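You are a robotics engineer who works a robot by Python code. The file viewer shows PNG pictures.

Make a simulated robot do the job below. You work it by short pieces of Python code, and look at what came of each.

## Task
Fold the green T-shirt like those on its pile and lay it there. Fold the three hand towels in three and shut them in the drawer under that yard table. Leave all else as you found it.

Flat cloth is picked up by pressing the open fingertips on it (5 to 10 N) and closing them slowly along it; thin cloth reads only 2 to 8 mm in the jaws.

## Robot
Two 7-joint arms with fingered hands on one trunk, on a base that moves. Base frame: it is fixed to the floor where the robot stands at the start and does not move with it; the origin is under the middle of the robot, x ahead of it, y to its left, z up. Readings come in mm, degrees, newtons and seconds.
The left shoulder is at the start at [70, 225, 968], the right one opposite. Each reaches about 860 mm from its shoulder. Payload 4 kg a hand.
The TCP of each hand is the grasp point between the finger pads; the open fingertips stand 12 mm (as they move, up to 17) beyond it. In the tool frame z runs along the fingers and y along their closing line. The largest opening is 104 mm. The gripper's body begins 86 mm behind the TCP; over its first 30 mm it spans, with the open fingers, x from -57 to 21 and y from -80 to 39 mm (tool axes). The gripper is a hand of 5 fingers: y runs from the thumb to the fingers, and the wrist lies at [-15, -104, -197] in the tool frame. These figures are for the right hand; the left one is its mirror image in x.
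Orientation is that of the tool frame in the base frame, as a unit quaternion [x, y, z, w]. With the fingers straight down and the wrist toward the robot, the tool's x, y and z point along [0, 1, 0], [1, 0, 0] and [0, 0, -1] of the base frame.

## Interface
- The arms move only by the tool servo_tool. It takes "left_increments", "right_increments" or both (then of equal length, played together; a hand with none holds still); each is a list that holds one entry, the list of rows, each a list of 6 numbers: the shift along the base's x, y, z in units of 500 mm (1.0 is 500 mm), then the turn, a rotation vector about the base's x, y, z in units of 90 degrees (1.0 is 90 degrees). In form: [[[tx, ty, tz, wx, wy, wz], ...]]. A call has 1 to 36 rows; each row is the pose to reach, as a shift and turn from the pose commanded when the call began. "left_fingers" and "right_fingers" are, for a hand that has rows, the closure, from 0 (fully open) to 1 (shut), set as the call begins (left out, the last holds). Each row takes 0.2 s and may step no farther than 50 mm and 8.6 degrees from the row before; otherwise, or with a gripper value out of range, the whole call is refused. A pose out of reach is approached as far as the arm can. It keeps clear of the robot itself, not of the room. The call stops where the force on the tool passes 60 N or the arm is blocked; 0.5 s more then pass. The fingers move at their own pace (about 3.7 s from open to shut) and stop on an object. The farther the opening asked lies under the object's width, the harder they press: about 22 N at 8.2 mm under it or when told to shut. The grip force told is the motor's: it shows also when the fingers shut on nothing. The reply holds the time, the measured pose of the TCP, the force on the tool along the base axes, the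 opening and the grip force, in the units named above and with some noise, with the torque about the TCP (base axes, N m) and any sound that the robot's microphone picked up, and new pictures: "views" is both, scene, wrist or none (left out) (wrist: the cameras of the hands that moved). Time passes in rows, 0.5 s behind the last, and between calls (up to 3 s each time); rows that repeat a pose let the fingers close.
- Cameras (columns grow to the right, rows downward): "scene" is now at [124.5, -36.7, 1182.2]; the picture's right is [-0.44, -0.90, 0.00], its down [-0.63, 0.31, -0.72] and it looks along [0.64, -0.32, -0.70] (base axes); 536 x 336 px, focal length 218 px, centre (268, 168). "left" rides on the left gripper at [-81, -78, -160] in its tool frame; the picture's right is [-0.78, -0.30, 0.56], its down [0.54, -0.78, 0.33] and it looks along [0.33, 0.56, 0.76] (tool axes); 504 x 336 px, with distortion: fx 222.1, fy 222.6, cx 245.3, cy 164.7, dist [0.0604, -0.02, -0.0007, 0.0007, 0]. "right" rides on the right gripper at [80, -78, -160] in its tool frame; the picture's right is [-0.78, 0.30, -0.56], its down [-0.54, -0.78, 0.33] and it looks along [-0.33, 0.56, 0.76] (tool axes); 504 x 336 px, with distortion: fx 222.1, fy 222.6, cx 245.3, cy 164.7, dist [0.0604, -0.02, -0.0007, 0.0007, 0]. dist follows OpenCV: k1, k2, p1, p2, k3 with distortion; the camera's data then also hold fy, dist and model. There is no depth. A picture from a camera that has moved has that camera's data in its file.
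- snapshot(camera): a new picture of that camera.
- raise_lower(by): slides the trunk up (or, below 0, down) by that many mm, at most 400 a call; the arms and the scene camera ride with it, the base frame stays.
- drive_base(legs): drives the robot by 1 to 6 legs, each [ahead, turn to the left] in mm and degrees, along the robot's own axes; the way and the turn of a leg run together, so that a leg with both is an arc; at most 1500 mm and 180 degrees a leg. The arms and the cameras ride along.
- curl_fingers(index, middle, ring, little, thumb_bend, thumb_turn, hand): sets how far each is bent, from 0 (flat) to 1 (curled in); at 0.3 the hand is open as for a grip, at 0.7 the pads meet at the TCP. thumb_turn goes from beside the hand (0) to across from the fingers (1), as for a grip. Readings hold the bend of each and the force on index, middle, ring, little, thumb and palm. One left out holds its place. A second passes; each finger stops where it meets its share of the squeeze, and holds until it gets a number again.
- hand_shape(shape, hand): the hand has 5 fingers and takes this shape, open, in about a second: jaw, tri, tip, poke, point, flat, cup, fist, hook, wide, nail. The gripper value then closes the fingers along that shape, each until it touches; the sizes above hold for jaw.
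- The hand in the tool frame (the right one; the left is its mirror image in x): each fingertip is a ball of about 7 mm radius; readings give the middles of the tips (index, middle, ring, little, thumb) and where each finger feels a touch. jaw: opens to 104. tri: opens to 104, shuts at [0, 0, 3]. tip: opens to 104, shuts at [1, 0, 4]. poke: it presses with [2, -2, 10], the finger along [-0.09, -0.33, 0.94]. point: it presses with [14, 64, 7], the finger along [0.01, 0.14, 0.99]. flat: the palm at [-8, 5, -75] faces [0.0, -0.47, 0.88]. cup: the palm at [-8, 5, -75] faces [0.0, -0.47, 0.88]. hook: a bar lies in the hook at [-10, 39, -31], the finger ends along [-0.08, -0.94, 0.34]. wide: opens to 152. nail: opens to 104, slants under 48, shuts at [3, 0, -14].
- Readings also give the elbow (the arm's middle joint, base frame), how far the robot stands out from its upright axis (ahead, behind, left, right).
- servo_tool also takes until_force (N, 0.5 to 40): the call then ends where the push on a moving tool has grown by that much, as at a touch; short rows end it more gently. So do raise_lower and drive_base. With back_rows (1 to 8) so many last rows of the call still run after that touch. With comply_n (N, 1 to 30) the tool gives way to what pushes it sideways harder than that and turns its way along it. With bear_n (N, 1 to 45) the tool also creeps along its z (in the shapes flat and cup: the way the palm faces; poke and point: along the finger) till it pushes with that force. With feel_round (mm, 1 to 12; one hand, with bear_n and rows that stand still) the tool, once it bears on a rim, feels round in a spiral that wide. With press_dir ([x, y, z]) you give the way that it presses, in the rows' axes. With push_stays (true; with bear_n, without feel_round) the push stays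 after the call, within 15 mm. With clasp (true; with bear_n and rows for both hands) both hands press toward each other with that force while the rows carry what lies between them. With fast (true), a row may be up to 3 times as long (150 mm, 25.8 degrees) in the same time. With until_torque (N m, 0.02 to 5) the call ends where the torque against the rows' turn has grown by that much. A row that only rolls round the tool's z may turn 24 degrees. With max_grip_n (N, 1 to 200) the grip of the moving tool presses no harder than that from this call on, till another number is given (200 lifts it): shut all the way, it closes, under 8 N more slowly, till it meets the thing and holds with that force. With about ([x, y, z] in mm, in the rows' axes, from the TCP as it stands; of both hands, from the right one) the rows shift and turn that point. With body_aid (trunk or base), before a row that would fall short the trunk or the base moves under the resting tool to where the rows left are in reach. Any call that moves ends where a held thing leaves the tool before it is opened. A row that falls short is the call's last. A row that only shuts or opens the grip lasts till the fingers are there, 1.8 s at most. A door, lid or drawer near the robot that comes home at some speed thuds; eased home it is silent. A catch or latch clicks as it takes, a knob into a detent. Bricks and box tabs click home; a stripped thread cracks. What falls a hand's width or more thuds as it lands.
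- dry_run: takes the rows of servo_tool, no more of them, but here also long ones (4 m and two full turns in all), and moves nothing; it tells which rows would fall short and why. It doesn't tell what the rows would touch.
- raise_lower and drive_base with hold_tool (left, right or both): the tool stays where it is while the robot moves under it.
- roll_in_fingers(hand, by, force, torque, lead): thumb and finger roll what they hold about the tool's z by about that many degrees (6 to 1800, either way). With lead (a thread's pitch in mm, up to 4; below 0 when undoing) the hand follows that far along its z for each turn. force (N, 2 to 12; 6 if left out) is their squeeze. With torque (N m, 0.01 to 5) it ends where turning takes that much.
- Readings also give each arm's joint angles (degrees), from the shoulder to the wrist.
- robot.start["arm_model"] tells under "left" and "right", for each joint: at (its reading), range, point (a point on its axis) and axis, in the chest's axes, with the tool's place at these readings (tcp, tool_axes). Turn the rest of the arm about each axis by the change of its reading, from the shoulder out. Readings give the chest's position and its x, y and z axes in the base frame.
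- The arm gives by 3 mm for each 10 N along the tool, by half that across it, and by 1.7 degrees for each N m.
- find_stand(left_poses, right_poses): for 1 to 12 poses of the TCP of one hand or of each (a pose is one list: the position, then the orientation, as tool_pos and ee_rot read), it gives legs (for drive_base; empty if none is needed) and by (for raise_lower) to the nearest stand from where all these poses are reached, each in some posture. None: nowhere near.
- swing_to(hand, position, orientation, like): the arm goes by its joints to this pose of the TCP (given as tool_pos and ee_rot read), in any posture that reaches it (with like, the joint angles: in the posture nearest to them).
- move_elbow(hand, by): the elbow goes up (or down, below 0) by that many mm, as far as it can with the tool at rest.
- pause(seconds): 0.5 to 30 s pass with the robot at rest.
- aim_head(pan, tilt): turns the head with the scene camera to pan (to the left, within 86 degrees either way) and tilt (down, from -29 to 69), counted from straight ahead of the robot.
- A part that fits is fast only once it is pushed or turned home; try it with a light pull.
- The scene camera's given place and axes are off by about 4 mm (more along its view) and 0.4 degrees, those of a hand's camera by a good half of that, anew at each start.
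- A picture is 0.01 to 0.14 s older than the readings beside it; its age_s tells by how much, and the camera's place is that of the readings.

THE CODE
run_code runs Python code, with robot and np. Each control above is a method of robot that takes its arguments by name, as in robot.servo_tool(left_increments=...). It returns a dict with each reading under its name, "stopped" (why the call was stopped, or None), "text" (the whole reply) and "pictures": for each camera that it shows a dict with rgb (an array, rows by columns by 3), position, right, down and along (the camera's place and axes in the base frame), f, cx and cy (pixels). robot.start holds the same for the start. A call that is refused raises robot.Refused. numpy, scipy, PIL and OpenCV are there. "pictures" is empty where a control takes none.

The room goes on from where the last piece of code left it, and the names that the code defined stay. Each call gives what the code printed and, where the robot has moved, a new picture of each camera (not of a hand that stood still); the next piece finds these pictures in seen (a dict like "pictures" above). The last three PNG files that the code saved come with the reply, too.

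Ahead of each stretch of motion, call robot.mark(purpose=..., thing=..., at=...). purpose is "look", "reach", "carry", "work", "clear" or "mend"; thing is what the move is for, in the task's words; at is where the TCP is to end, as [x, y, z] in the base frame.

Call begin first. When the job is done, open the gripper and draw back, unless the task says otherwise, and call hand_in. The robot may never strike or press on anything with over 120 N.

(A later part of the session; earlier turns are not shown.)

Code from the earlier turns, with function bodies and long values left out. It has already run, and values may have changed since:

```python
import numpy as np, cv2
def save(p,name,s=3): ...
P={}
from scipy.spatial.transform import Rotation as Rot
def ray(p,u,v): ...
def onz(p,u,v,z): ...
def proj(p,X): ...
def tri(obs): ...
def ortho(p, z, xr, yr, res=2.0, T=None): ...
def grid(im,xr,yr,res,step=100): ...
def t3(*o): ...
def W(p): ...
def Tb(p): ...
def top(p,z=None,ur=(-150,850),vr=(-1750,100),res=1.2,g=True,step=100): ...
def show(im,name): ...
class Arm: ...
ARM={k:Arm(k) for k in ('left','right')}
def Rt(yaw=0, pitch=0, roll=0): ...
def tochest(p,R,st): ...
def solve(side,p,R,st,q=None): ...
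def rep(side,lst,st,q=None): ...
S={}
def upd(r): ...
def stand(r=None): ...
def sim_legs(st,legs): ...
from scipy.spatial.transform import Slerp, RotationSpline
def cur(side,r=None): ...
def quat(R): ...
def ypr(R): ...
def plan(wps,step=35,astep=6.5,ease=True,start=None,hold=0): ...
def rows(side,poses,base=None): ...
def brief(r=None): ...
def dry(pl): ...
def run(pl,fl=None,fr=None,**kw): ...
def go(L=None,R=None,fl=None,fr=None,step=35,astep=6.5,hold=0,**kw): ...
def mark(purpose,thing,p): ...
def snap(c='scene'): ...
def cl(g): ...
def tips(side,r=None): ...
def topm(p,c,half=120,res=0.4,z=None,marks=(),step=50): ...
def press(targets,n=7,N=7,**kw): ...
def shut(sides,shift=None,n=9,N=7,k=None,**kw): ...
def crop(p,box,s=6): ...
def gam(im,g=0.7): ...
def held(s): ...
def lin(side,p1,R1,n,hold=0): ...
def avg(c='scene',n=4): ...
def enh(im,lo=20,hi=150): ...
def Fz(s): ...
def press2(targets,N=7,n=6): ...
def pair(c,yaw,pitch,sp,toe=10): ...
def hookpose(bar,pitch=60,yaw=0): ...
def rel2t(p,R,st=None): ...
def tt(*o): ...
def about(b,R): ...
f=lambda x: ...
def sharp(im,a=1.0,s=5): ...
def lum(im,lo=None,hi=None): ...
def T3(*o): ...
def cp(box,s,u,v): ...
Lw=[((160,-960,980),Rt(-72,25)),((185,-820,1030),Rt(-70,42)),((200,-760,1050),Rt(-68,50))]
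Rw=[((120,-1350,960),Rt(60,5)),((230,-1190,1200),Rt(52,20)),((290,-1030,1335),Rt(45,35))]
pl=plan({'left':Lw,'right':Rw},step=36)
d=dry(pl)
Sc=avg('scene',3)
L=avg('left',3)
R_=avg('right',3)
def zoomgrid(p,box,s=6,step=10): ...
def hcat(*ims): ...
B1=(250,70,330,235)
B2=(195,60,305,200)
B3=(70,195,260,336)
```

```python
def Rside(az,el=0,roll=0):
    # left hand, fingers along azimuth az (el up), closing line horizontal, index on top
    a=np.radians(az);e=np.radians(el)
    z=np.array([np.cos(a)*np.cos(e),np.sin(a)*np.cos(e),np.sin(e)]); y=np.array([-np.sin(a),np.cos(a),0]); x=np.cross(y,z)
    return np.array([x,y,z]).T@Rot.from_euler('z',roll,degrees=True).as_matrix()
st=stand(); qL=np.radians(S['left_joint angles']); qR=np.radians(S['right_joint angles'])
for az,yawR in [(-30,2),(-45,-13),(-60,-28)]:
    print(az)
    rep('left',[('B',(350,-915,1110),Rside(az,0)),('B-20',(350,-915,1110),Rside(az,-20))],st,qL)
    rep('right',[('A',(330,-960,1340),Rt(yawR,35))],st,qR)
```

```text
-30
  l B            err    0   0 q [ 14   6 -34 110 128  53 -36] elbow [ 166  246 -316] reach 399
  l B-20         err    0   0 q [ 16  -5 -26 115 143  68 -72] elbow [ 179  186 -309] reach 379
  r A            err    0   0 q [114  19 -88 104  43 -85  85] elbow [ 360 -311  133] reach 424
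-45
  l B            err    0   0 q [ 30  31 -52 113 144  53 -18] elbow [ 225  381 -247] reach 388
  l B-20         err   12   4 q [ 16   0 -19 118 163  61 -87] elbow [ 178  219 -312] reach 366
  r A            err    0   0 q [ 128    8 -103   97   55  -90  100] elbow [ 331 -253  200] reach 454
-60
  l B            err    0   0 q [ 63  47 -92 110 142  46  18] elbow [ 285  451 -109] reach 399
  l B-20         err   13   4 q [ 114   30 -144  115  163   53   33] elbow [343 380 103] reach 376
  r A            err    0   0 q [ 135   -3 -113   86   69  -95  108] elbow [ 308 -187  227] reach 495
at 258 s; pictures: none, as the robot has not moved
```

```python
def track(side,wps,q=None,start=None,st=None,verbose=True):
    st=st or stand(); q=np.radians(S[side+'_joint angles']) if q is None else q
    pl=plan({side:wps},start={side:start} if start else None)[side]; worst=0
    for p,R in pl:
        pc,Rc=tochest(p,R,st); q,e,a,pts=ARM[side].ik(pc,Rc,q,n=14,mid=0.004); worst=max(worst,e+3*a)
    if verbose: print('  ',side[0],'worst',round(worst),'q',np.degrees(q).round().astype(int),'elbow',pts[3].round())
    return q
for az in (-50,-70,-90):
    for el in (-30,-50):
        print(az,el)
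        g=((350,-935,1090),Rside(az,el))
        q=track('left',[g]); track('left',[((330,-860,1250),Rt(0,15))],q,g)
    for pit in (10,30):
        track('right',[((330,-970,1325),Rt(az+32,pit))])
```

```text
-50 -30
   l worst 85 q [  15  -22   -5  115  163   64 -122] elbow [ 166.   97. -290.]
   l worst 36 q [  56  -11   -8  110  163  114 -171] elbow [ 349.  159. -165.]
-50 -50
   l worst 398 q [ 156  -22 -146  124  163   27   89] elbow [209.  89. 267.]
   l worst 378 q [ 169  -10 -146  119  151   -1   42] elbow [145. 159. 315.]
   r worst 0 q [121   8 -93  80  73 -95  85] elbow [ 352. -250.  171.]
   r worst 0 q [121   8 -97  94  55 -98  97] elbow [ 352. -252.  170.]
-70 -30
   l worst 39 q [ 118   25 -146  111  163   39   32] elbow [346. 356. 126.]
   l worst 320 q [ 169  -10 -146  119  152   -1   41] elbow [145. 159. 315.]
-70 -50
   l worst 0 q [ 41  19 -34 108  23 -80  78] elbow [ 289.  324. -227.]
   l worst 0 q [ 88  35 -62 110  47 -96  62] elbow [350. 400.  -3.]
   r worst 0 q [ 130   -3 -107   68   87  -98   98] elbow [ 326. -190.  206.]
   r worst 0 q [ 133   -7 -113   78   75 -100  108] elbow [ 314. -168.  215.]
-90 -30
   l worst 0 q [ 51  41 -54  99  66 -34  67] elbow [ 278.  431. -154.]
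   l worst 0 q [ 95  38 -72 110  52 -90  67] elbow [341. 411.  30.]
-90 -50
   l worst 0 q [ 56  35 -52 101  54 -58  68] elbow [ 307.  403. -147.]
   l worst 0 q [ 93  37 -69 110  50 -92  65] elbow [344. 409.  20.]
   r worst 0 q [ 131  -15 -120   50  100 -105  104] elbow [ 313. -124.  201.]
   r worst 0 q [ 131  -20 -124   56   88 -109  109] elbow [305. -95. 192.]
at 258 s; pictures: none, as the robot has not moved
```

```python
mark("reach","orange hand towel",(370,-1065,1085))
Rw=[((305,-1055,1335),Rt(5,25)),((325,-1085,1330),Rt(-42,15))]
Lw=[((270,-830,1100),Rt(-35,25,-20)),((345,-940,1130),Rside(-75,-40))]
pl=plan({'left':Lw,'right':Rw},step=25,astep=5.5,hold=2); d=dry(pl)
if 'every row' in d['text']:
    r=run(pl,fl=cl(36)); brief(); print(held('right'))
```

```text
22 rows: every row is in reach
left fingertips at the last pose, as now bent (base frame): [[778.0, -945.0, 1132.0], [779.0, -934.0, 1119.0], [779.0, -921.0, 1108.0], [780.0, -902.0, 1106.0], [722.0, -943.0, 1128.0]]
right fingertips at the last pose, as now bent (base frame): [[710.0, -1078.0, 1327.0], [695.0, -1088.0, 1326.0], [679.0, -1093.0, 1330.0], [665.0, -1101.0, 1343.0], [695.0, -1071.0, 1325.0]]
l [ 345. -939. 1130.] [ 14.9  -0.  -49.4] F [0.4 0.2 1.6] gap 36.0 grip 0.1 ff [0.0, 0.0, 0.0, 0.0, 0.0, 0.1] q [ 49  32 -43 111  36 -66  89]
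r [  325. -1085.  1330.] [-41.9  15.2   0. ] F [1.1 0.6 1.1] gap 0.0 grip 22.4 ff [0.1, 0.1, 0.0, 0.0, 0.0, 0.0] q [ 124   16  -98   86   71 -108  100]
t 262.9 stand [-2.6280e+02 -9.7200e+02 -1.0000e+00  1.2807e+03] []
{'thumb': [-2.9, -11.4, 2.5], 'index': [5.7, 3.7, 3.5], 'middle': [-11.6, 3.9, 4.5], 'gap': 0.0}
at 263 s; pictures: scene, right, left
```

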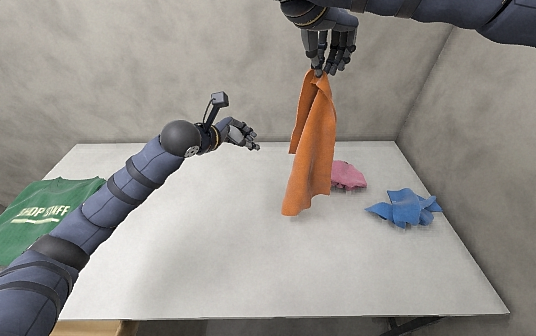

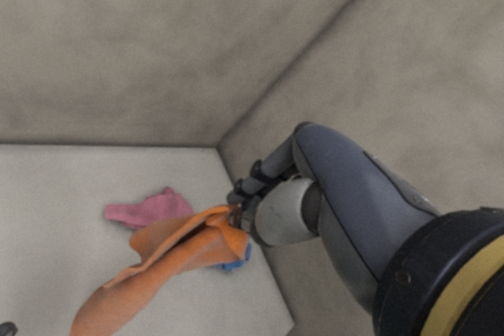

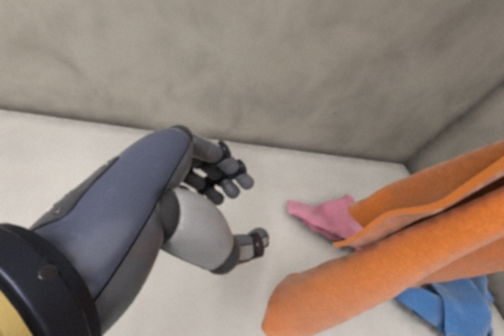

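```python
_=avg('scene',6)
Sc=avg('scene',2); L=avg('left',2); R_=avg('right',2)
B1=(270,65,345,225);B2=(300,150,450,290);B3=(60,195,260,336)
show(hcat(zoomgrid(Sc,B1),zoomgrid(L,B2)),'a.png'); show(zoomgrid(R_,B3),'b.png')
```

```text
at 265 s; pictures: a.png, b.png
```

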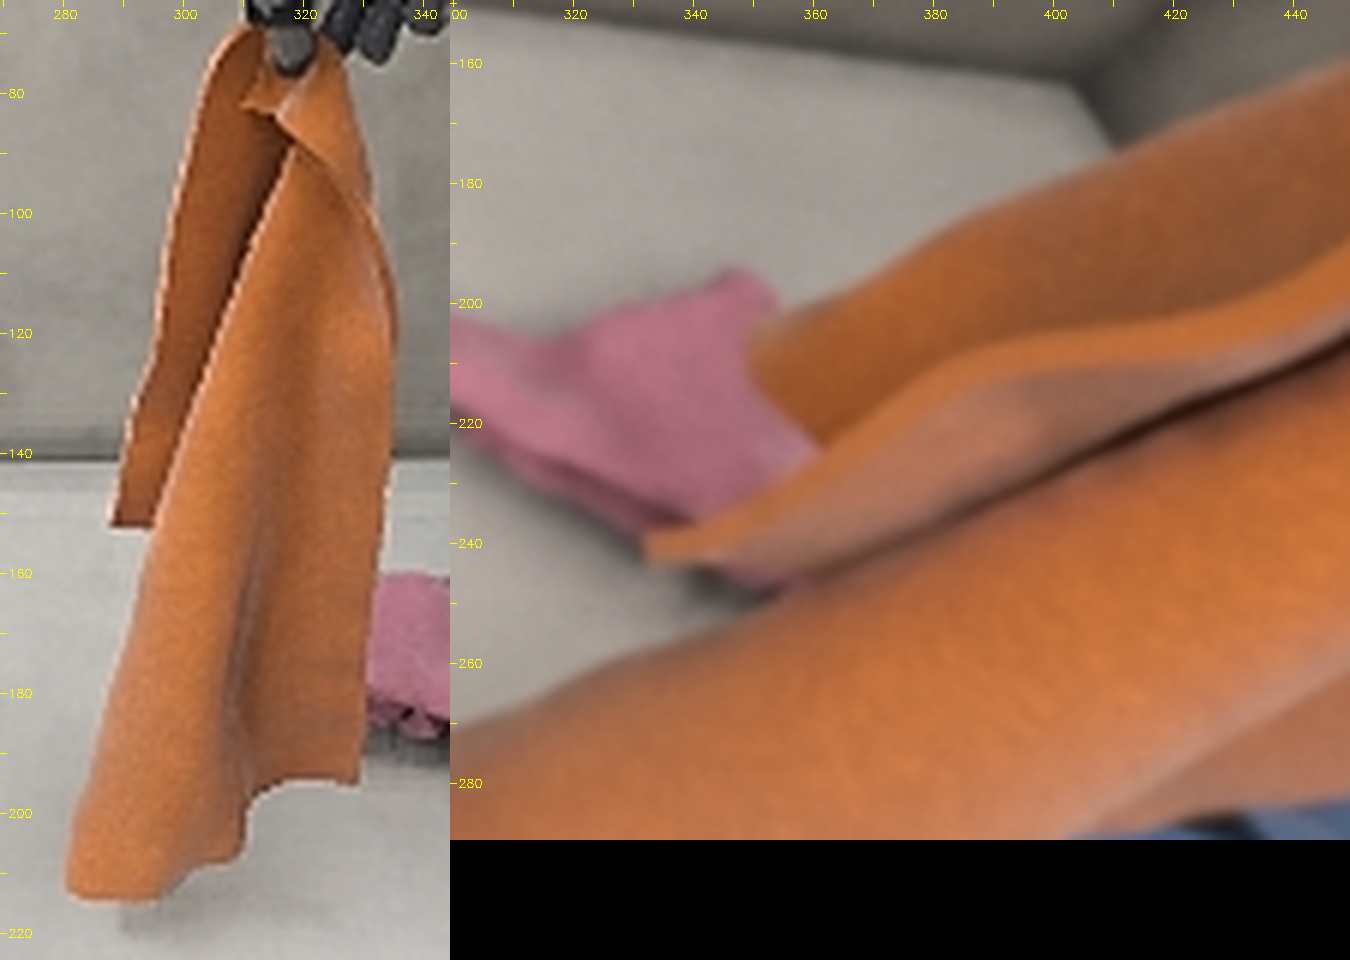

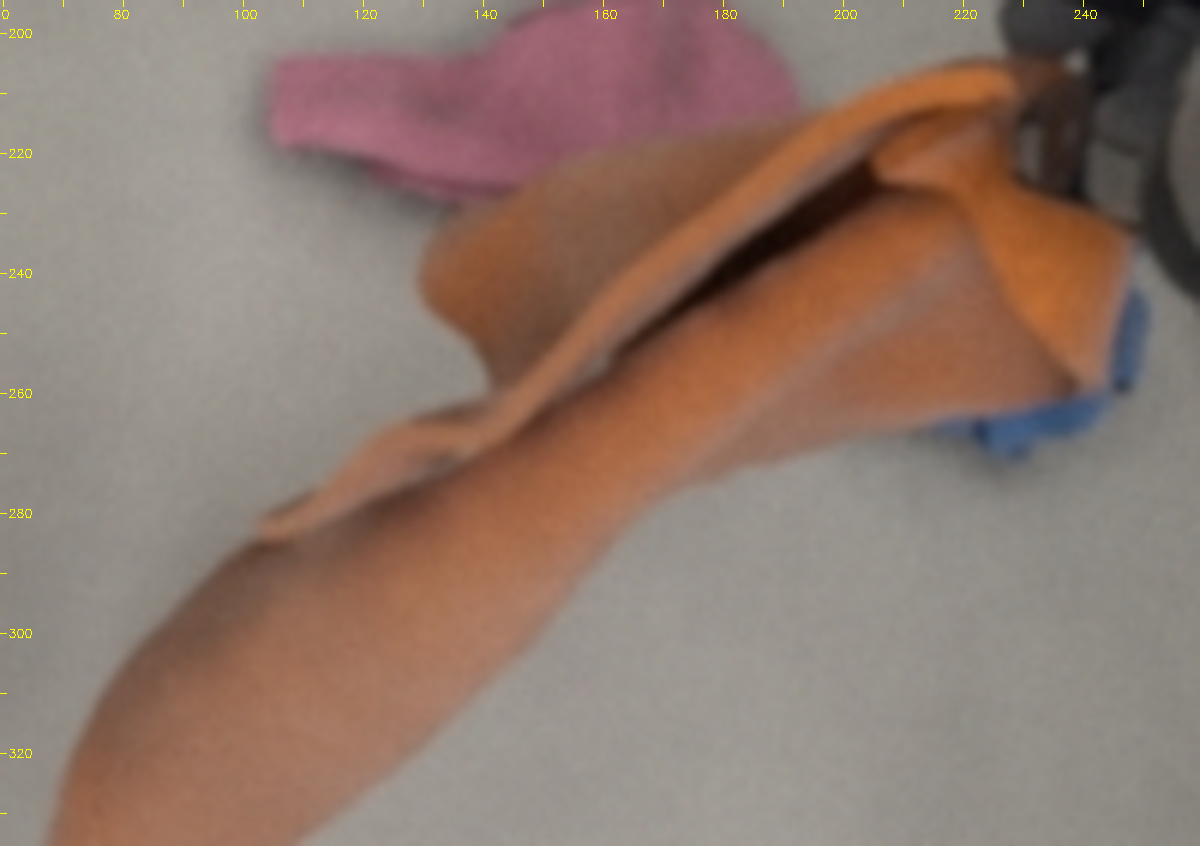

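```python
print('B',T3((Sc,287.7,151.5),(L,332,241),(R_,103,282)))
print('kink',T3((Sc,291.5,131),(L,388,208),(R_,128,266)))
print('fold',T3((L,349,211),(R_,130,243)))
print('D',T3((Sc,329,194.5),(P['s0'],0,0)) if 0 else '')
# rays of the main fold's silhouettes at the corner's height
def atz(p,u,v,z): return Tb(onz(p,u,v,z)).round()
for u,v in [(296,148),(295,152),(293,160)]: print('Sc body',atz(Sc,u,v,1105))
for u,v in [(340,256),(356,249),(380,237)]: print('L body',atz(L,u,v,1105))
print(Tb(Sc['position']),Tb(L['position']))
```

```text
B (array([  335.6, -1035.9,  1092.2]), [[-0.3, 0.5], [0.5, -2.3], [0.5, 0.7]])
kink (array([  334.1, -1042.9,  1164.3]), [[0.4, 0.1], [0.4, -1.1], [-1.2, 0.8]])
fold (array([  379.2, -1082.7,  1075.9]), [[-0.1, -0.1], [0.0, 0.0]])
D 
Sc body [  337. -1059.  1105.]
Sc body [  321. -1055.  1105.]
Sc body [  289. -1046.  1105.]
L body [  314. -1029.  1105.]
L body [  322. -1049.  1105.]
L body [  335. -1082.  1105.]
[-129.28892519 -974.40947954 1493.8       ] [ 251.87417467 -892.32597751 1294.5       ]
at 265 s; pictures: none, as the robot has not moved
```

```python
def dn(az): a=np.radians(az); return np.array([np.cos(a),np.sin(a),0]),np.array([-np.sin(a),np.cos(a),0])
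B=np.array([335.6,-1036,1092.]); az=-62; d_,n_=dn(az); RB=Rside(az,-40)
G=B+20*d_+[0,0,22]+11*n_
pl=plan({'left':[(G-60*d_+[0,0,10],RB),(G-25*d_,RB),(G,RB)]},step=14,astep=5); d=dry(pl)
if 'every row' in d['text']:
    r=run(pl); brief(); print(tips('left').round())
    Sc=avg('scene',2); L=avg('left',2); R_=avg('right',2)
    show(hcat(zoomgrid(Sc,(255,110,325,180),8),zoomgrid(L,(200,130,340,280),5),zoomgrid(R_,(60,230,170,336),5)),'a.png')
```

```text
11 rows: every row is in reach
left fingertips at the last pose, as now bent (base frame): [[764.0, -1048.0, 1116.0], [761.0, -1038.0, 1103.0], [757.0, -1025.0, 1092.0], [755.0, -1005.0, 1089.0], [713.0, -1058.0, 1112.0]]
l [  355. -1049.  1114.] [ 27.9   0.2 -50.4] F [ 0.1 -0.1  1.7] gap 36.0 grip 0.0 ff [0.0, 0.0, 0.0, 0.0, 0.1, 0.0] q [ 50  11 -52 103   9 -78 107]
r [  325. -1085.  1330.] [-41.8  15.3   0.1] F [1.1 0.7 1.1] gap 0.0 grip 21.8 ff [0.0, 0.1, 0.1, 0.0, 0.0, 0.0] q [ 124   16  -98   87   71 -108  100]
t 267.5 stand [-2.6280e+02 -9.7200e+02 -1.0000e+00  1.2815e+03] []
[[  381. -1044.  1116.]
 [  375. -1033.  1103.]
 [  369. -1022.  1092.]
 [  363. -1003.  1089.]
 [  332. -1063.  1112.]]
at 272 s; pictures: scene, left, a.png
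```

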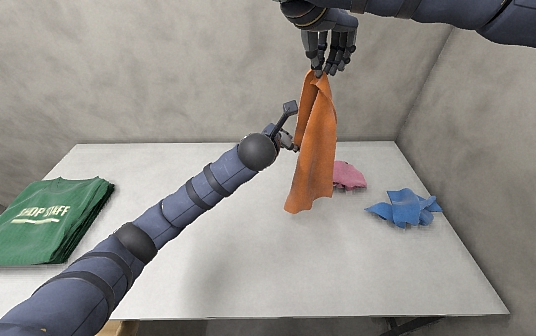

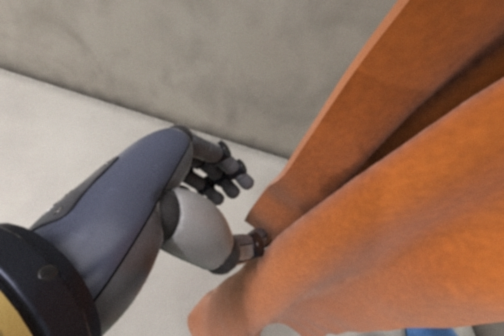

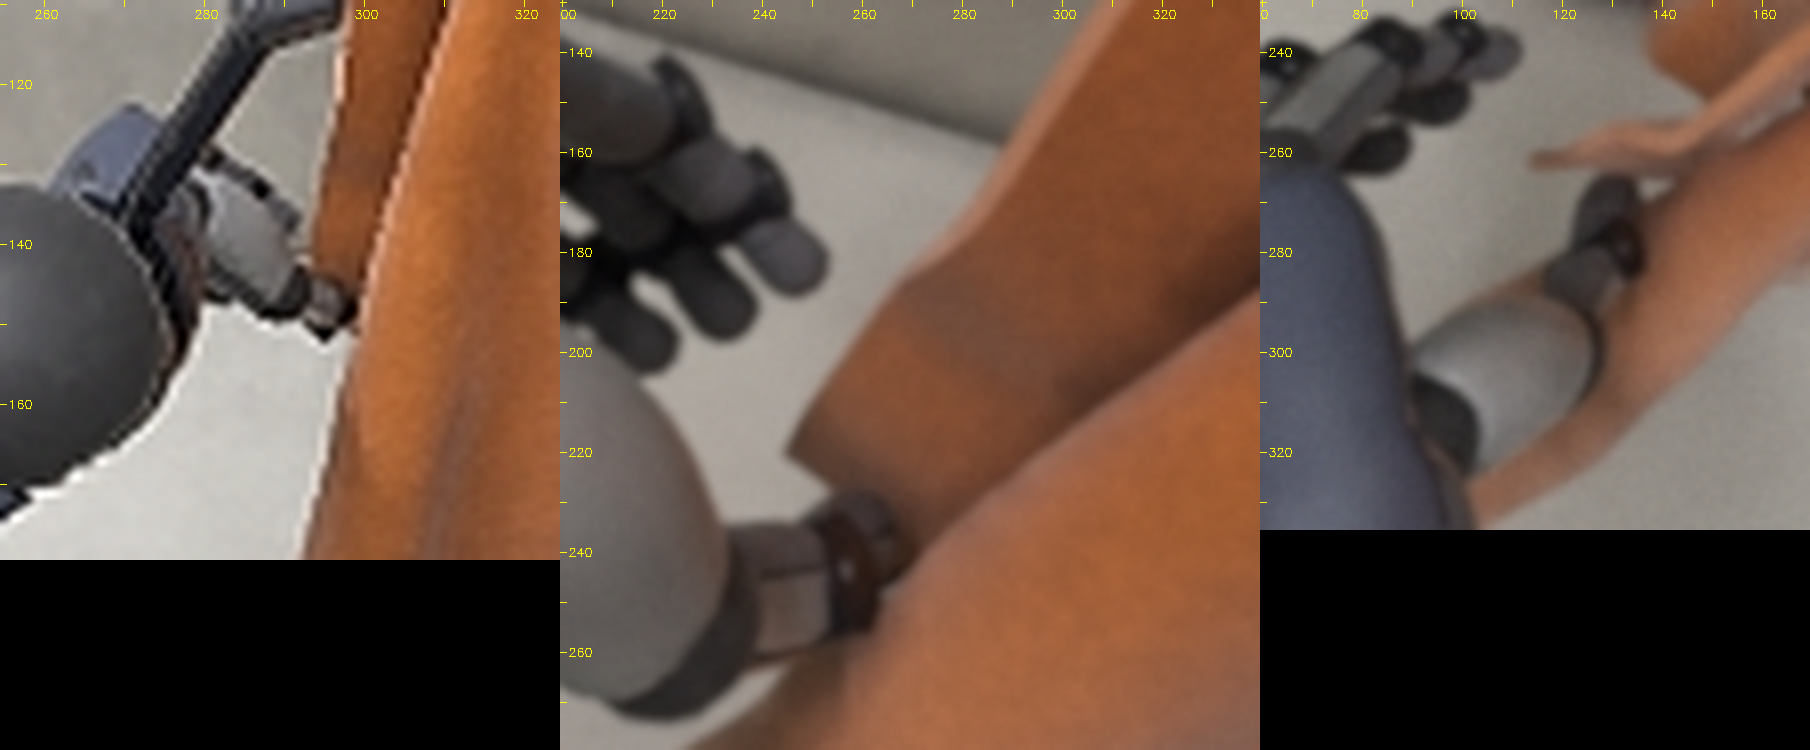

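```python
B,e=T3((L,244.5,220.5),(R_,113.5,261.5)); print(B,e)
K,e=T3((L,268,185),(R_,128,256)); print(K,e)
p,R=cur('left'); print('in tool',R.T@(B-p),R.T@(K-p),'d,n',(B-p)@d_,(B-p)@n_,(B-p)[2], (K-p)@d_,(K-p)@n_)
```

```text
[  358.4 -1052.5  1082.7] [[1.7, -0.3], [-1.2, 0.9]]
[  346.5 -1049.5  1158.8] [[-1.7, 0.1], [1.1, -0.6]]
in tool [20.82550171  1.16290807 23.62159649] [-32.58521319  -7.65168845 -31.25479573] d,n 4.91912596000792 1.2751066467045484 -31.09999999999991 -3.316428415720952 -7.823555019958988
at 272 s; pictures: none, as the robot has not moved
```

```python
G2=p+20*d_+6*n_+[0,0,-8]
r=run({'left':lin('left',G2,RB,4,1)},fl=cl(20)); brief()
L=avg('left',2); R_=avg('right',2)
show(hcat(zoomgrid(L,(200,130,340,280),5),zoomgrid(R_,(70,210,180,316),7)),'a.png')
```

```text
l [  369. -1064.  1106.] [ 28.3  -0.3 -50.2] F [1.5 1.1 2.3] gap 18.0 grip 2.5 ff [0.1, 0.0, 0.0, 0.1, 0.0, 0.0] q [ 52   8 -54  97   9 -75 108]
r [  325. -1085.  1330.] [-41.9  15.2   0. ] F [1.2 0.8 1.2] gap 0.0 grip 21.7 ff [0.1, 0.0, 0.0, 0.0, 0.0, 0.0] q [ 124   16  -98   87   71 -108  100]
t 273.0 stand [-2.628e+02 -9.720e+02 -1.000e+00  1.282e+03] []
at 275 s; pictures: scene, left, a.png
```

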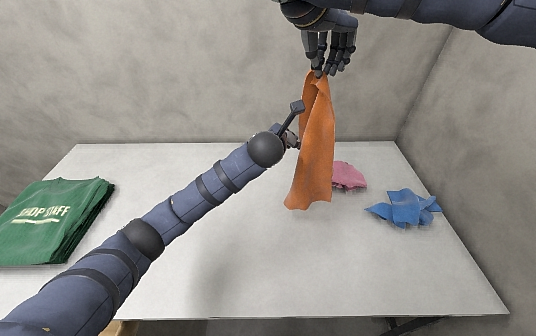

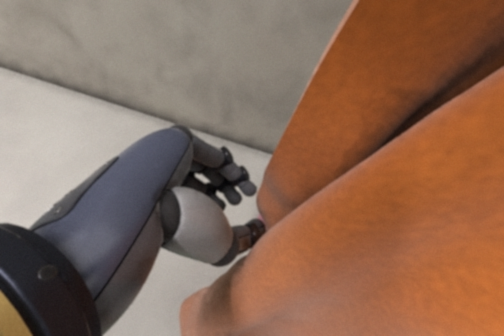

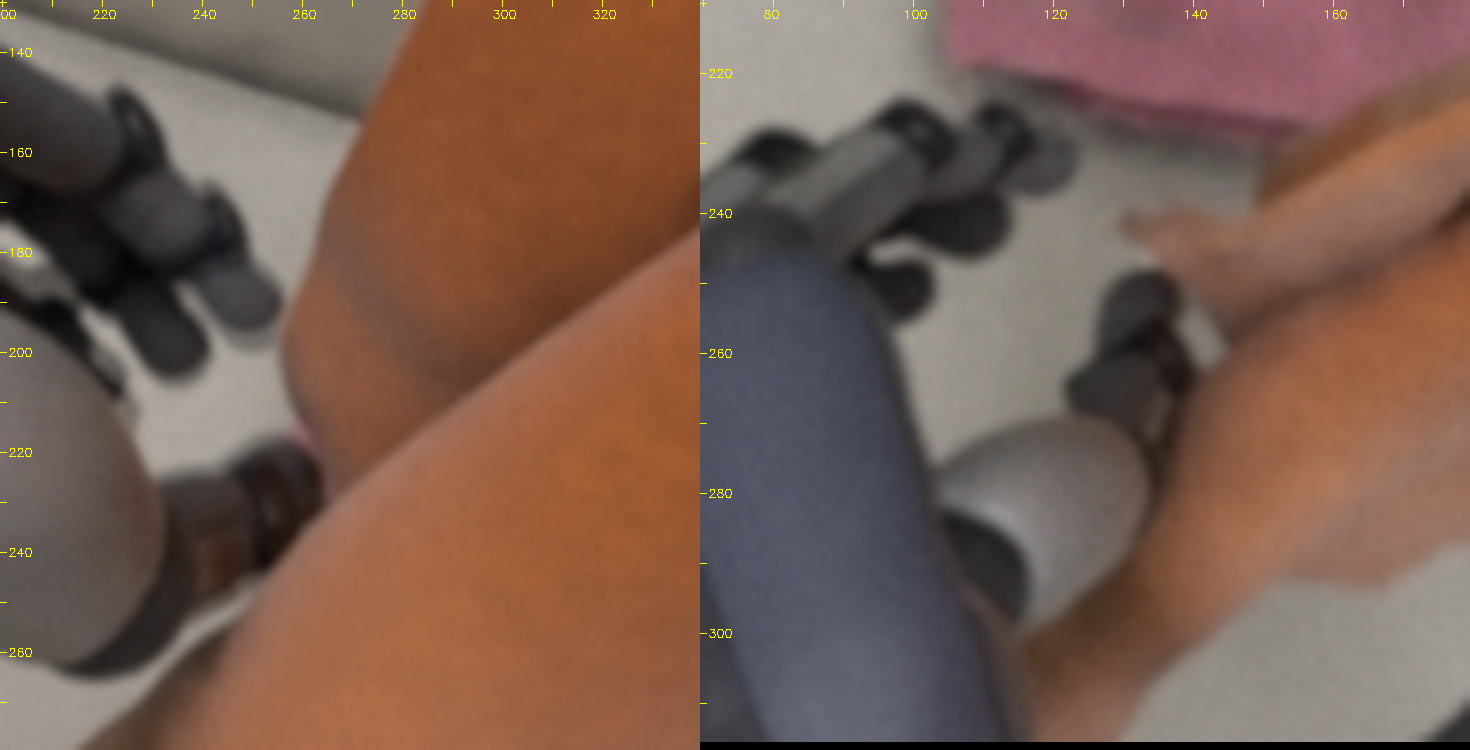

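```python
mark("mend","orange hand towel",(385,-985,985))
RB=Rside(-78,-38)
Rw=[((322,-1090,1290),Rt(-32,15)),((335,-1070,1240),Rt(-26,15)),((372,-1015,1200),Rt(-24,15))]
Lw=[((350,-1005,1095),Rside(-68,-40)),((350,-950,1050),RB),((372,-885,1005),RB)]
pl=plan({'left':Lw,'right':Rw},step=20,astep=5,hold=1); d=dry(pl)
if 'every row' in d['text']:
    r=run(pl,fl=cl(34)); brief()
    Sc=avg('scene',3); L=avg('left',2); R_=avg('right',2)
    show(hcat(zoomgrid(Sc,(240,95,335,235),6),zoomgrid(L,(270,130,450,300),5)),'a.png'); show(zoomgrid(R_,(60,195,260,336)),'b.png')
```

```text
14 rows: every row is in reach
left fingertips at the last pose, as now bent (base frame): [[806.0, -899.0, 1007.0], [806.0, -888.0, 994.0], [807.0, -875.0, 983.0], [809.0, -856.0, 979.0], [771.0, -894.0, 1003.0]]
right fingertips at the last pose, as now bent (base frame): [[769.0, -1017.0, 1197.0], [759.0, -1031.0, 1196.0], [746.0, -1041.0, 1200.0], [734.0, -1052.0, 1213.0], [752.0, -1015.0, 1194.0]]
l [ 372. -885. 1005.] [ 12.2   0.4 -51.8] F [2.  1.2 1.8] gap 34.2 grip 0.1 ff [0.1, 0.0, 0.0, 0.1, 0.0, 0.0] q [ 41  40 -51  97  43 -36  79]
r [  372. -1015.  1200.] [-24.4  14.9  -0. ] F [1.7 0.3 1.1] gap 0.0 grip 21.7 ff [0.1, 0.0, 0.0, 0.1, 0.0, 0.1] q [ 112   12 -104   88   61  -89  100]
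t 278.5 stand [-2.6280e+02 -9.7200e+02 -1.0000e+00  1.2814e+03] []
at 282 s; pictures: scene, right, left, a.png, b.png
```

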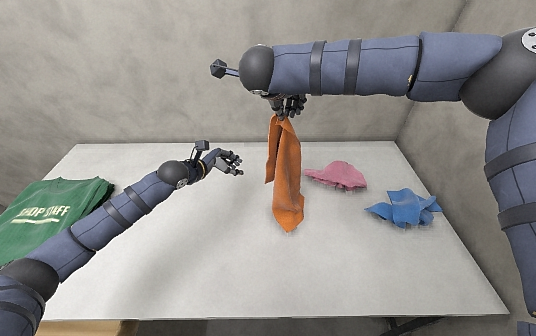

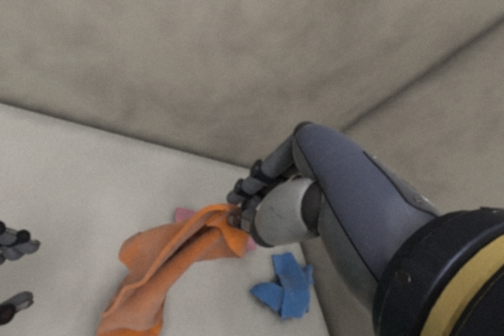

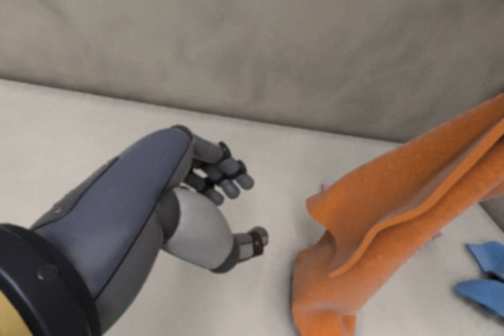

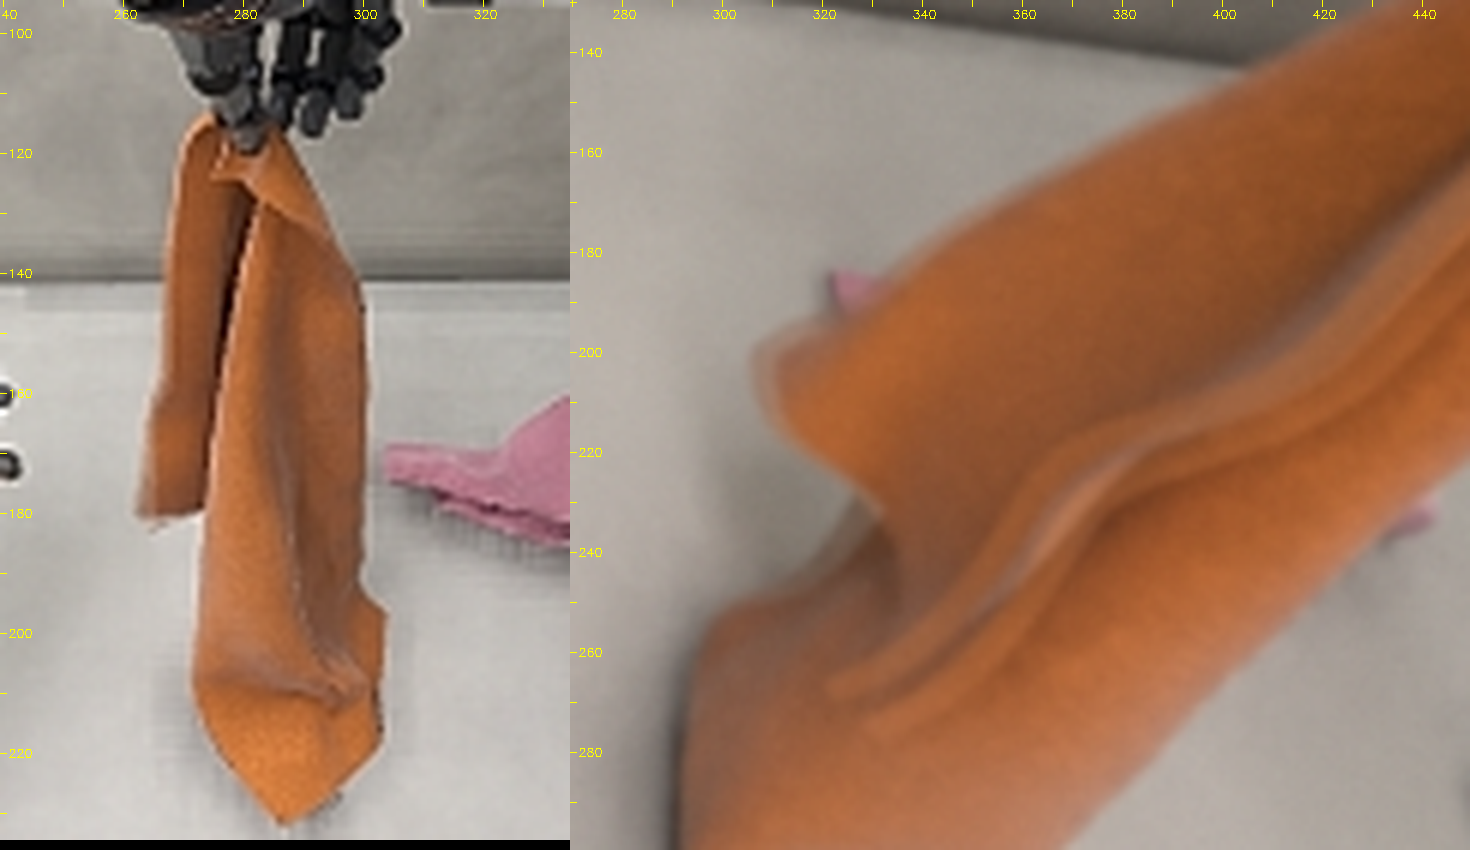

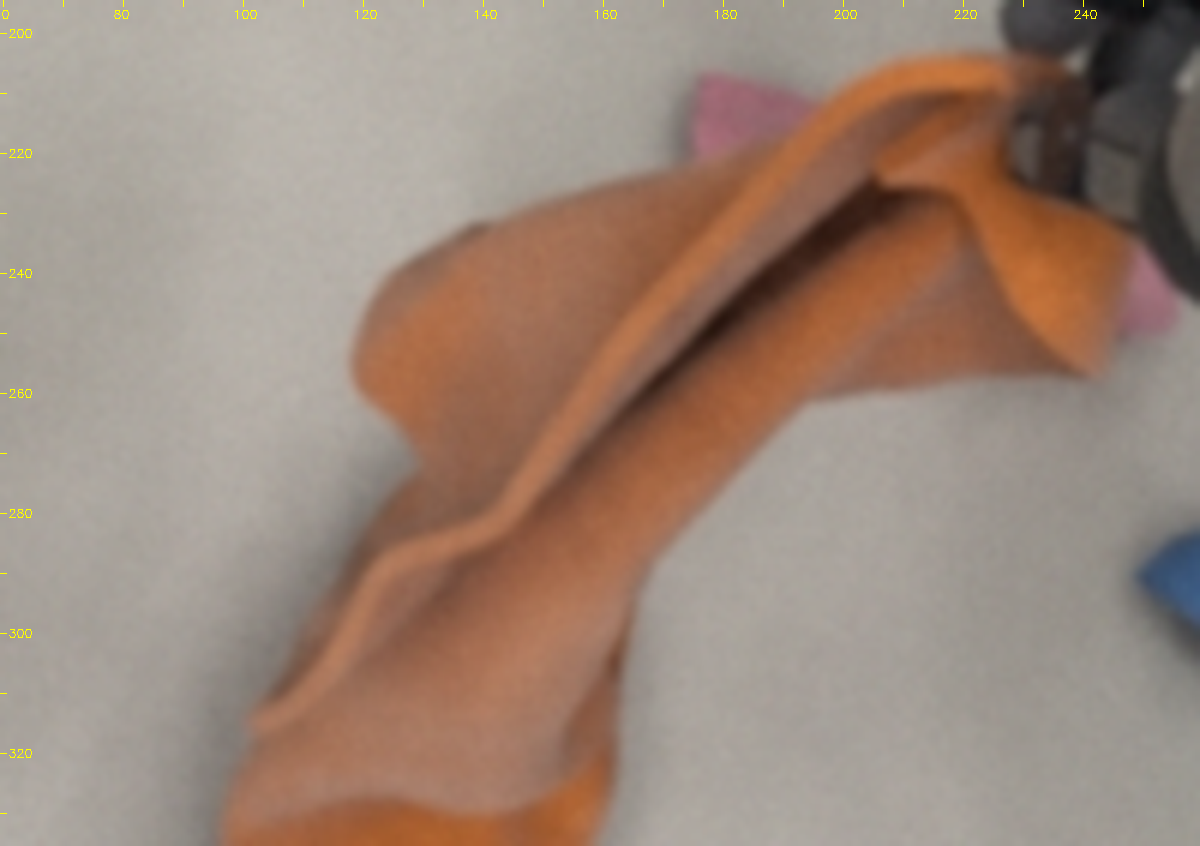

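```python
Sc=avg('scene',1); L=avg('left',1); R_=avg('right',1); L2=avg('left',1)
show(hcat(zoomgrid(Sc,(245,140,305,200),9),zoomgrid(L,(290,190,390,290),5),zoomgrid(L2,(290,190,390,290),5)),'a.png'); show(zoomgrid(R_,(80,240,180,336)),'b.png')
```

```text
at 282 s; pictures: a.png, b.png
```

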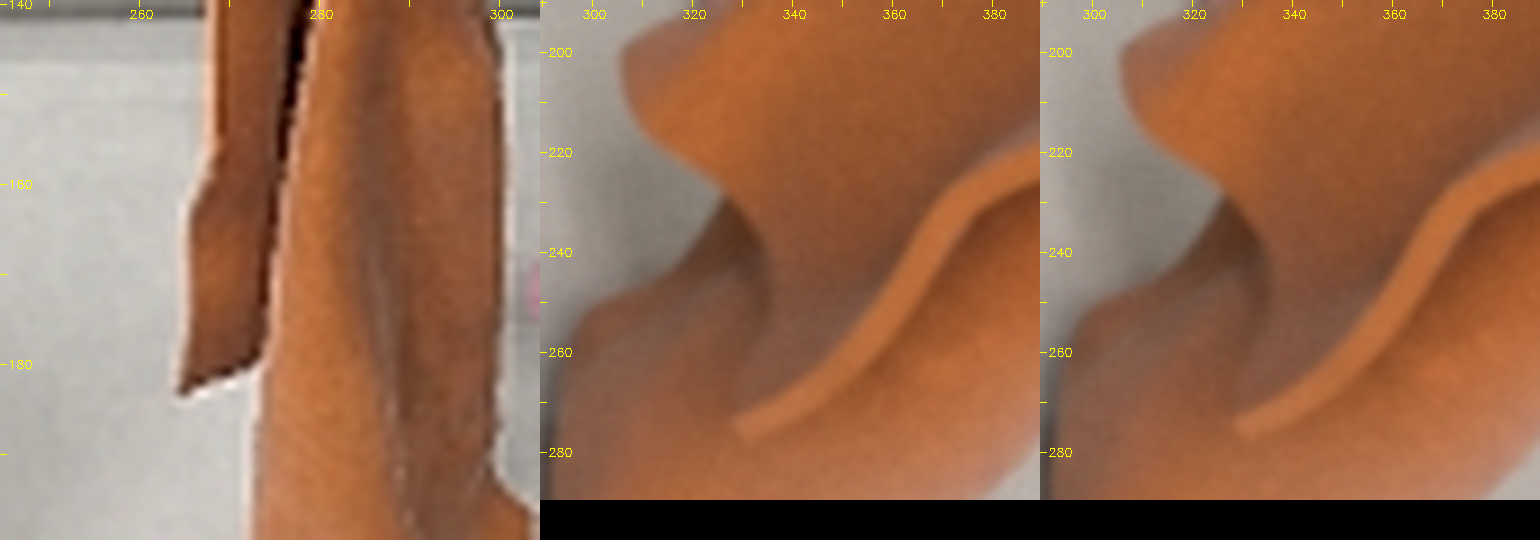

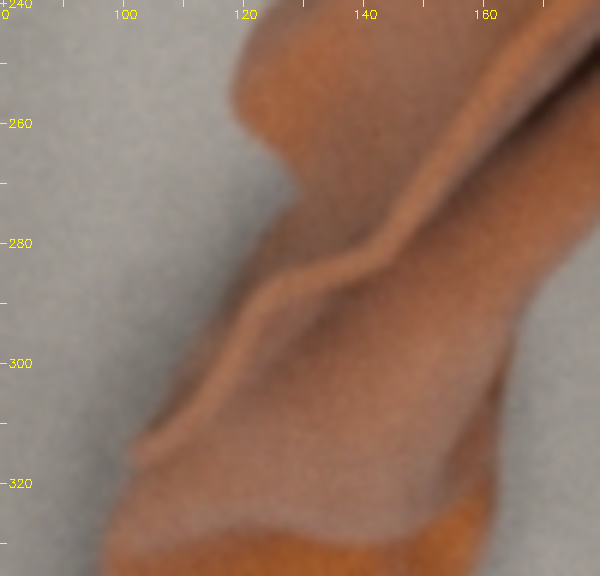

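```python
B,e=T3((Sc,264.5,183),(L,329,275.5),(R_,102,315)); print('B',B,e)
print('kink',T3((Sc,265.7,162),(L,372,229),(R_,124,288)))
print('lower edge',T3((Sc,273,179.5),(L,333,240)), T3((L,306,205),(R_,118,255)))
print('body',atz(Sc,273.5,180,B[2]+15), atz(R_,113,312,B[2]+15))
```

```text
B [ 328.7 -968.4  966.8] [[-0.5, 0.5], [0.0, -3.3], [0.9, 1.1]]
kink (array([ 345.3, -971.4, 1038. ]), [[-1.0, 1.9], [3.1, -7.0], [1.4, -0.3]])
lower edge (array([ 365.6, -999.5,  947.2]), [[0.2, -0.5], [-0.7, 1.5]]) (array([ 405.3, -978. ,  952.7]), [[1.9, 2.2], [-1.2, -2.0]])
body [ 330. -999.  982.] [ 330. -975.  982.]
at 282 s; pictures: none, as the robot has not moved
```

```python
mark("reach","orange hand towel",(353,-980,987))
RB=Rside(-64,-32); d_,_=dn(-42); _,n_=dn(-64)
G=B+22*d_+[4,0,20]+4*n_
pl=plan({'left':[(G-65*d_+[0,0,8],RB),(G-30*d_,RB),(G,RB)]},step=15,astep=5); d=dry(pl)
if 'every row' in d['text']:
    r=run(pl); brief(); print(tips('left').round())
    Sc=avg('scene',1); L=avg('left',1); R_=avg('right',1)
    show(hcat(zoomgrid(Sc,(235,140,305,210),8),zoomgrid(L,(200,130,340,280),5),zoomgrid(R_,(60,240,170,336),5)),'a.png')
```

```text
13 rows: every row is in reach
left fingertips at the last pose, as now bent (base frame): [[775.0, -983.0, 990.0], [772.0, -974.0, 975.0], [770.0, -962.0, 963.0], [768.0, -944.0, 958.0], [727.0, -990.0, 985.0]]
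l [ 352. -982.  987.] [ 25.5  -0.3 -57.8] F [1.4 1.7 1. ] gap 34.2 grip 0.0 ff [0.0, 0.1, 0.0, 0.0, 0.1, 0.0] q [ 28  20 -44 101   3 -48 103]
r [  372. -1015.  1200.] [-24.4  14.9  -0. ] F [1.8 0.6 1.4] gap 0.0 grip 21.9 ff [0.0, 0.0, 0.0, 0.0, 0.1, 0.0] q [ 112   12 -105   88   61  -89  100]
t 284.7 stand [-2.6280e+02 -9.7190e+02 -1.0000e+00  1.2815e+03] []
[[ 377. -977.  990.]
 [ 373. -970.  976.]
 [ 367. -959.  963.]
 [ 362. -941.  957.]
 [ 331. -995.  986.]]
at 285 s; pictures: scene, left, a.png
```

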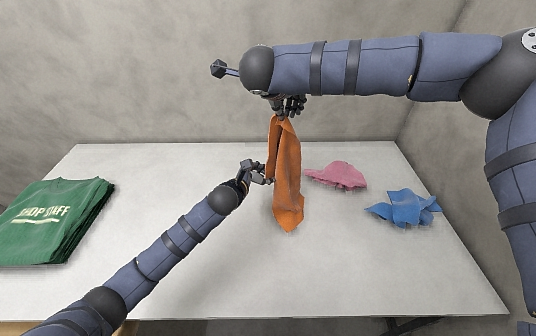

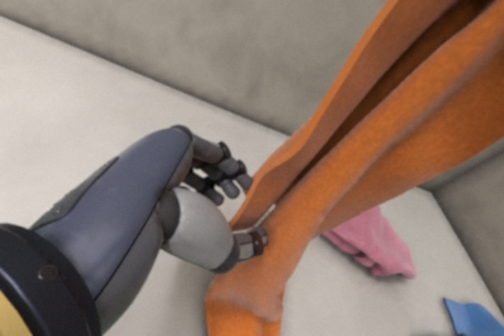

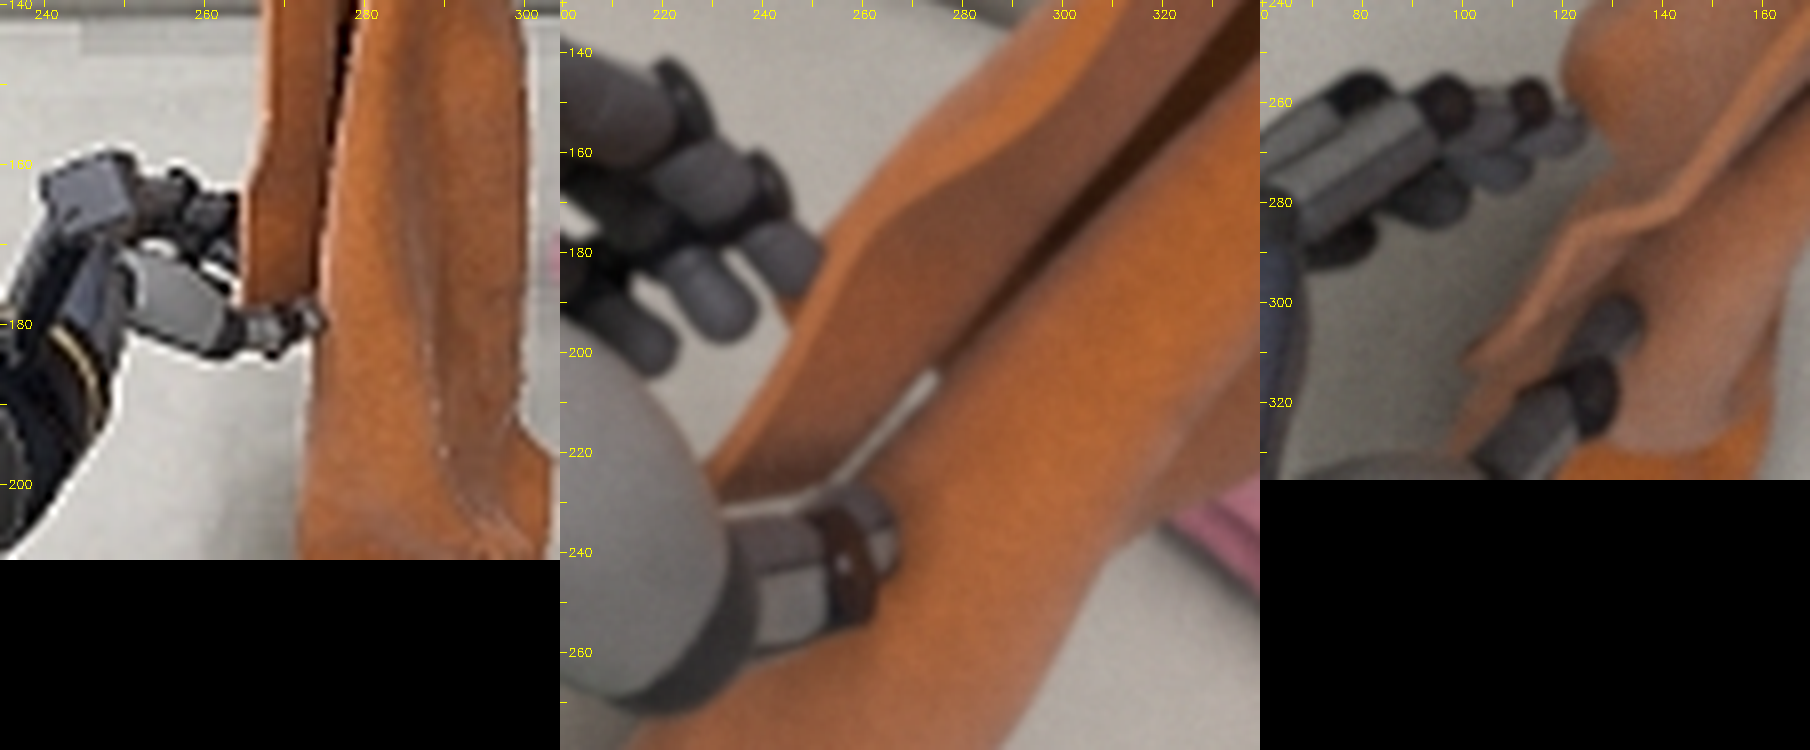

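```python
p,R=cur('left')
r=run({'left':lin('left',p+3*d_-3*n_,R,3,4)},fl=1); brief(); print(held('left'))
L=avg('left',1); R_=avg('right',1)
show(hcat(zoomgrid(L,(200,130,340,280),5),zoomgrid(R_,(60,240,170,336),7)),'a.png')
```

```text
l [ 352. -985.  987.] [ 25.6  -0.3 -57.9] F [1.5 2.7 1.2] gap 0.0 grip 7.6 ff [0.1, 0.0, 0.0, 0.0, 0.1, 0.0] q [ 28  19 -44 100   3 -48 103]
r [  372. -1015.  1200.] [-24.4  14.9  -0. ] F [1.8 0.6 1.1] gap 0.0 grip 22.2 ff [0.1, 0.0, 0.0, 0.0, 0.0, 0.1] q [ 112   12 -105   88   61  -89  100]
t 287.2 stand [-2.6280e+02 -9.7200e+02 -1.0000e+00  1.2815e+03] []
{'thumb': [0.0, -10.4, 4.4], 'index': [-7.5, 4.7, 4.7], 'middle': [11.3, 3.0, 4.7], 'gap': 0.0}
at 288 s; pictures: scene, left, a.png
```

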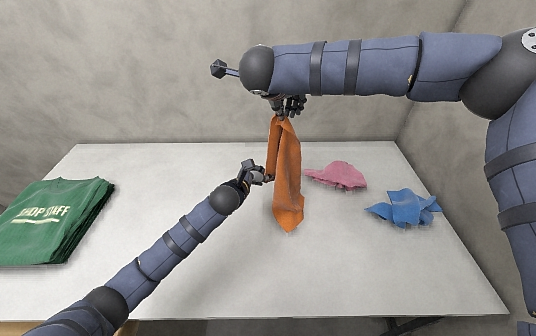

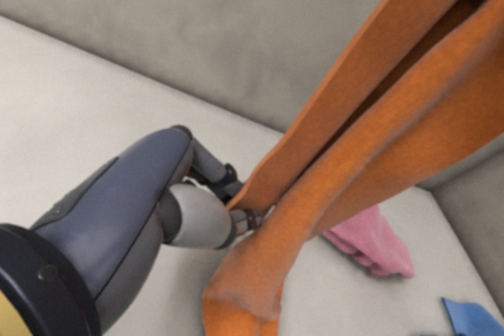

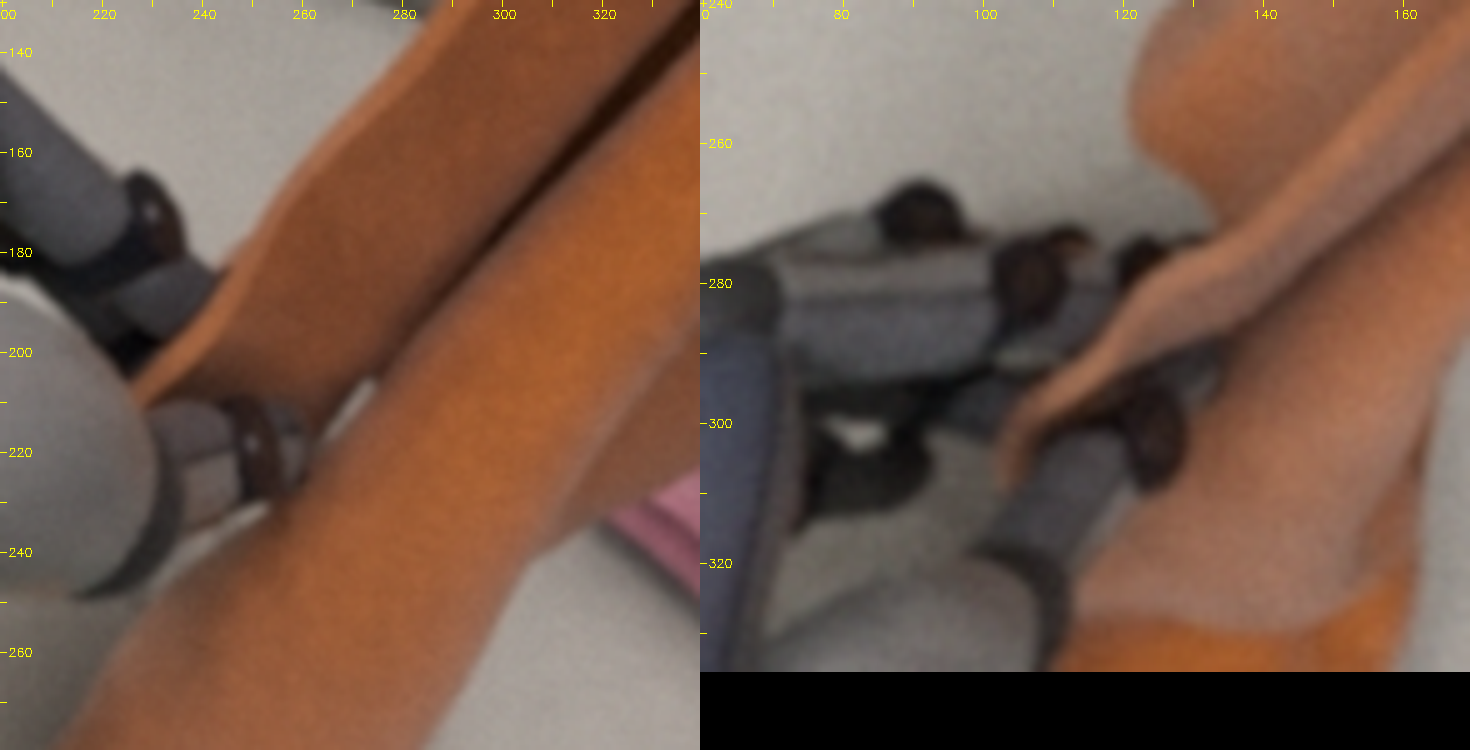

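```python
mark("work","orange hand towel",(390,-850,1300))
pL,RL=cur('left'); pR,RR=cur('right')
Lw=[];Rw=[]
sl=Slerp([0,1],Rot.from_matrix([RL,Rt(-12,15)])); sr=Slerp([0,1],Rot.from_matrix([RR,Rt(12,15)]))
for t in (0.25,0.5,0.75,1):
    ang=np.radians(-82*(1-t)); D=214+4*t
    rel=np.array([-20*(1-t),D*np.cos(ang),D*np.sin(ang)])
    pr=pR+(np.array([390,-1075,1300])-pR)*min(1,t*1.0)
    Rw.append((pr,sr(t).as_matrix())); Lw.append((pr+rel,sl(t).as_matrix()))
pl=plan({'left':Lw,'right':Rw},step=26,astep=6); d=dry(pl)
if 'every row' in d['text']:
    r=run(pl); brief(); print(held('left'),held('right'))
    save(snap(),'a.png')
```

```text
16 rows: every row is in reach
left fingertips at the last pose, as now bent (base frame): [[816.0, -876.0, 1297.0], [821.0, -860.0, 1297.0], [824.0, -843.0, 1300.0], [830.0, -829.0, 1312.0], [807.0, -866.0, 1294.0]]
right fingertips at the last pose, as now bent (base frame): [[772.0, -1075.0, 1296.0], [772.0, -1092.0, 1296.0], [766.0, -1108.0, 1300.0], [764.0, -1124.0, 1313.0], [757.0, -1084.0, 1294.0]]
l [ 389. -859. 1301.] [-12.4  14.8   0.1] F [ 0.7 -3.8  1.4] gap 0.0 grip 21.8 ff [0.1, 0.1, 0.0, 0.0, 0.1, 0.0] q [ 87  30 -52  92  52 -88  37]
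r [  390. -1073.  1301.] [12.3 15.   0.2] F [-0.   4.4  1.9] gap 0.0 grip 22.3 ff [0.1, 0.0, 0.0, 0.0, 0.0, 0.0] q [116  33 -95  90  74 -63  51]
t 291.4 stand [-2.6280e+02 -9.7200e+02 -1.0000e+00  1.2818e+03] []
{'thumb': [-0.7, -7.5, 4.2], 'index': [-5.6, 5.2, 5.3], 'middle': [10.0, 2.3, 4.0], 'gap': 0.0} {'thumb': [-2.1, -11.9, 3.5], 'index': [6.1, 3.7, 4.7], 'middle': [-11.6, 3.9, 4.5], 'gap': 0.0}
at 293 s; pictures: scene, right, left, a.png
```

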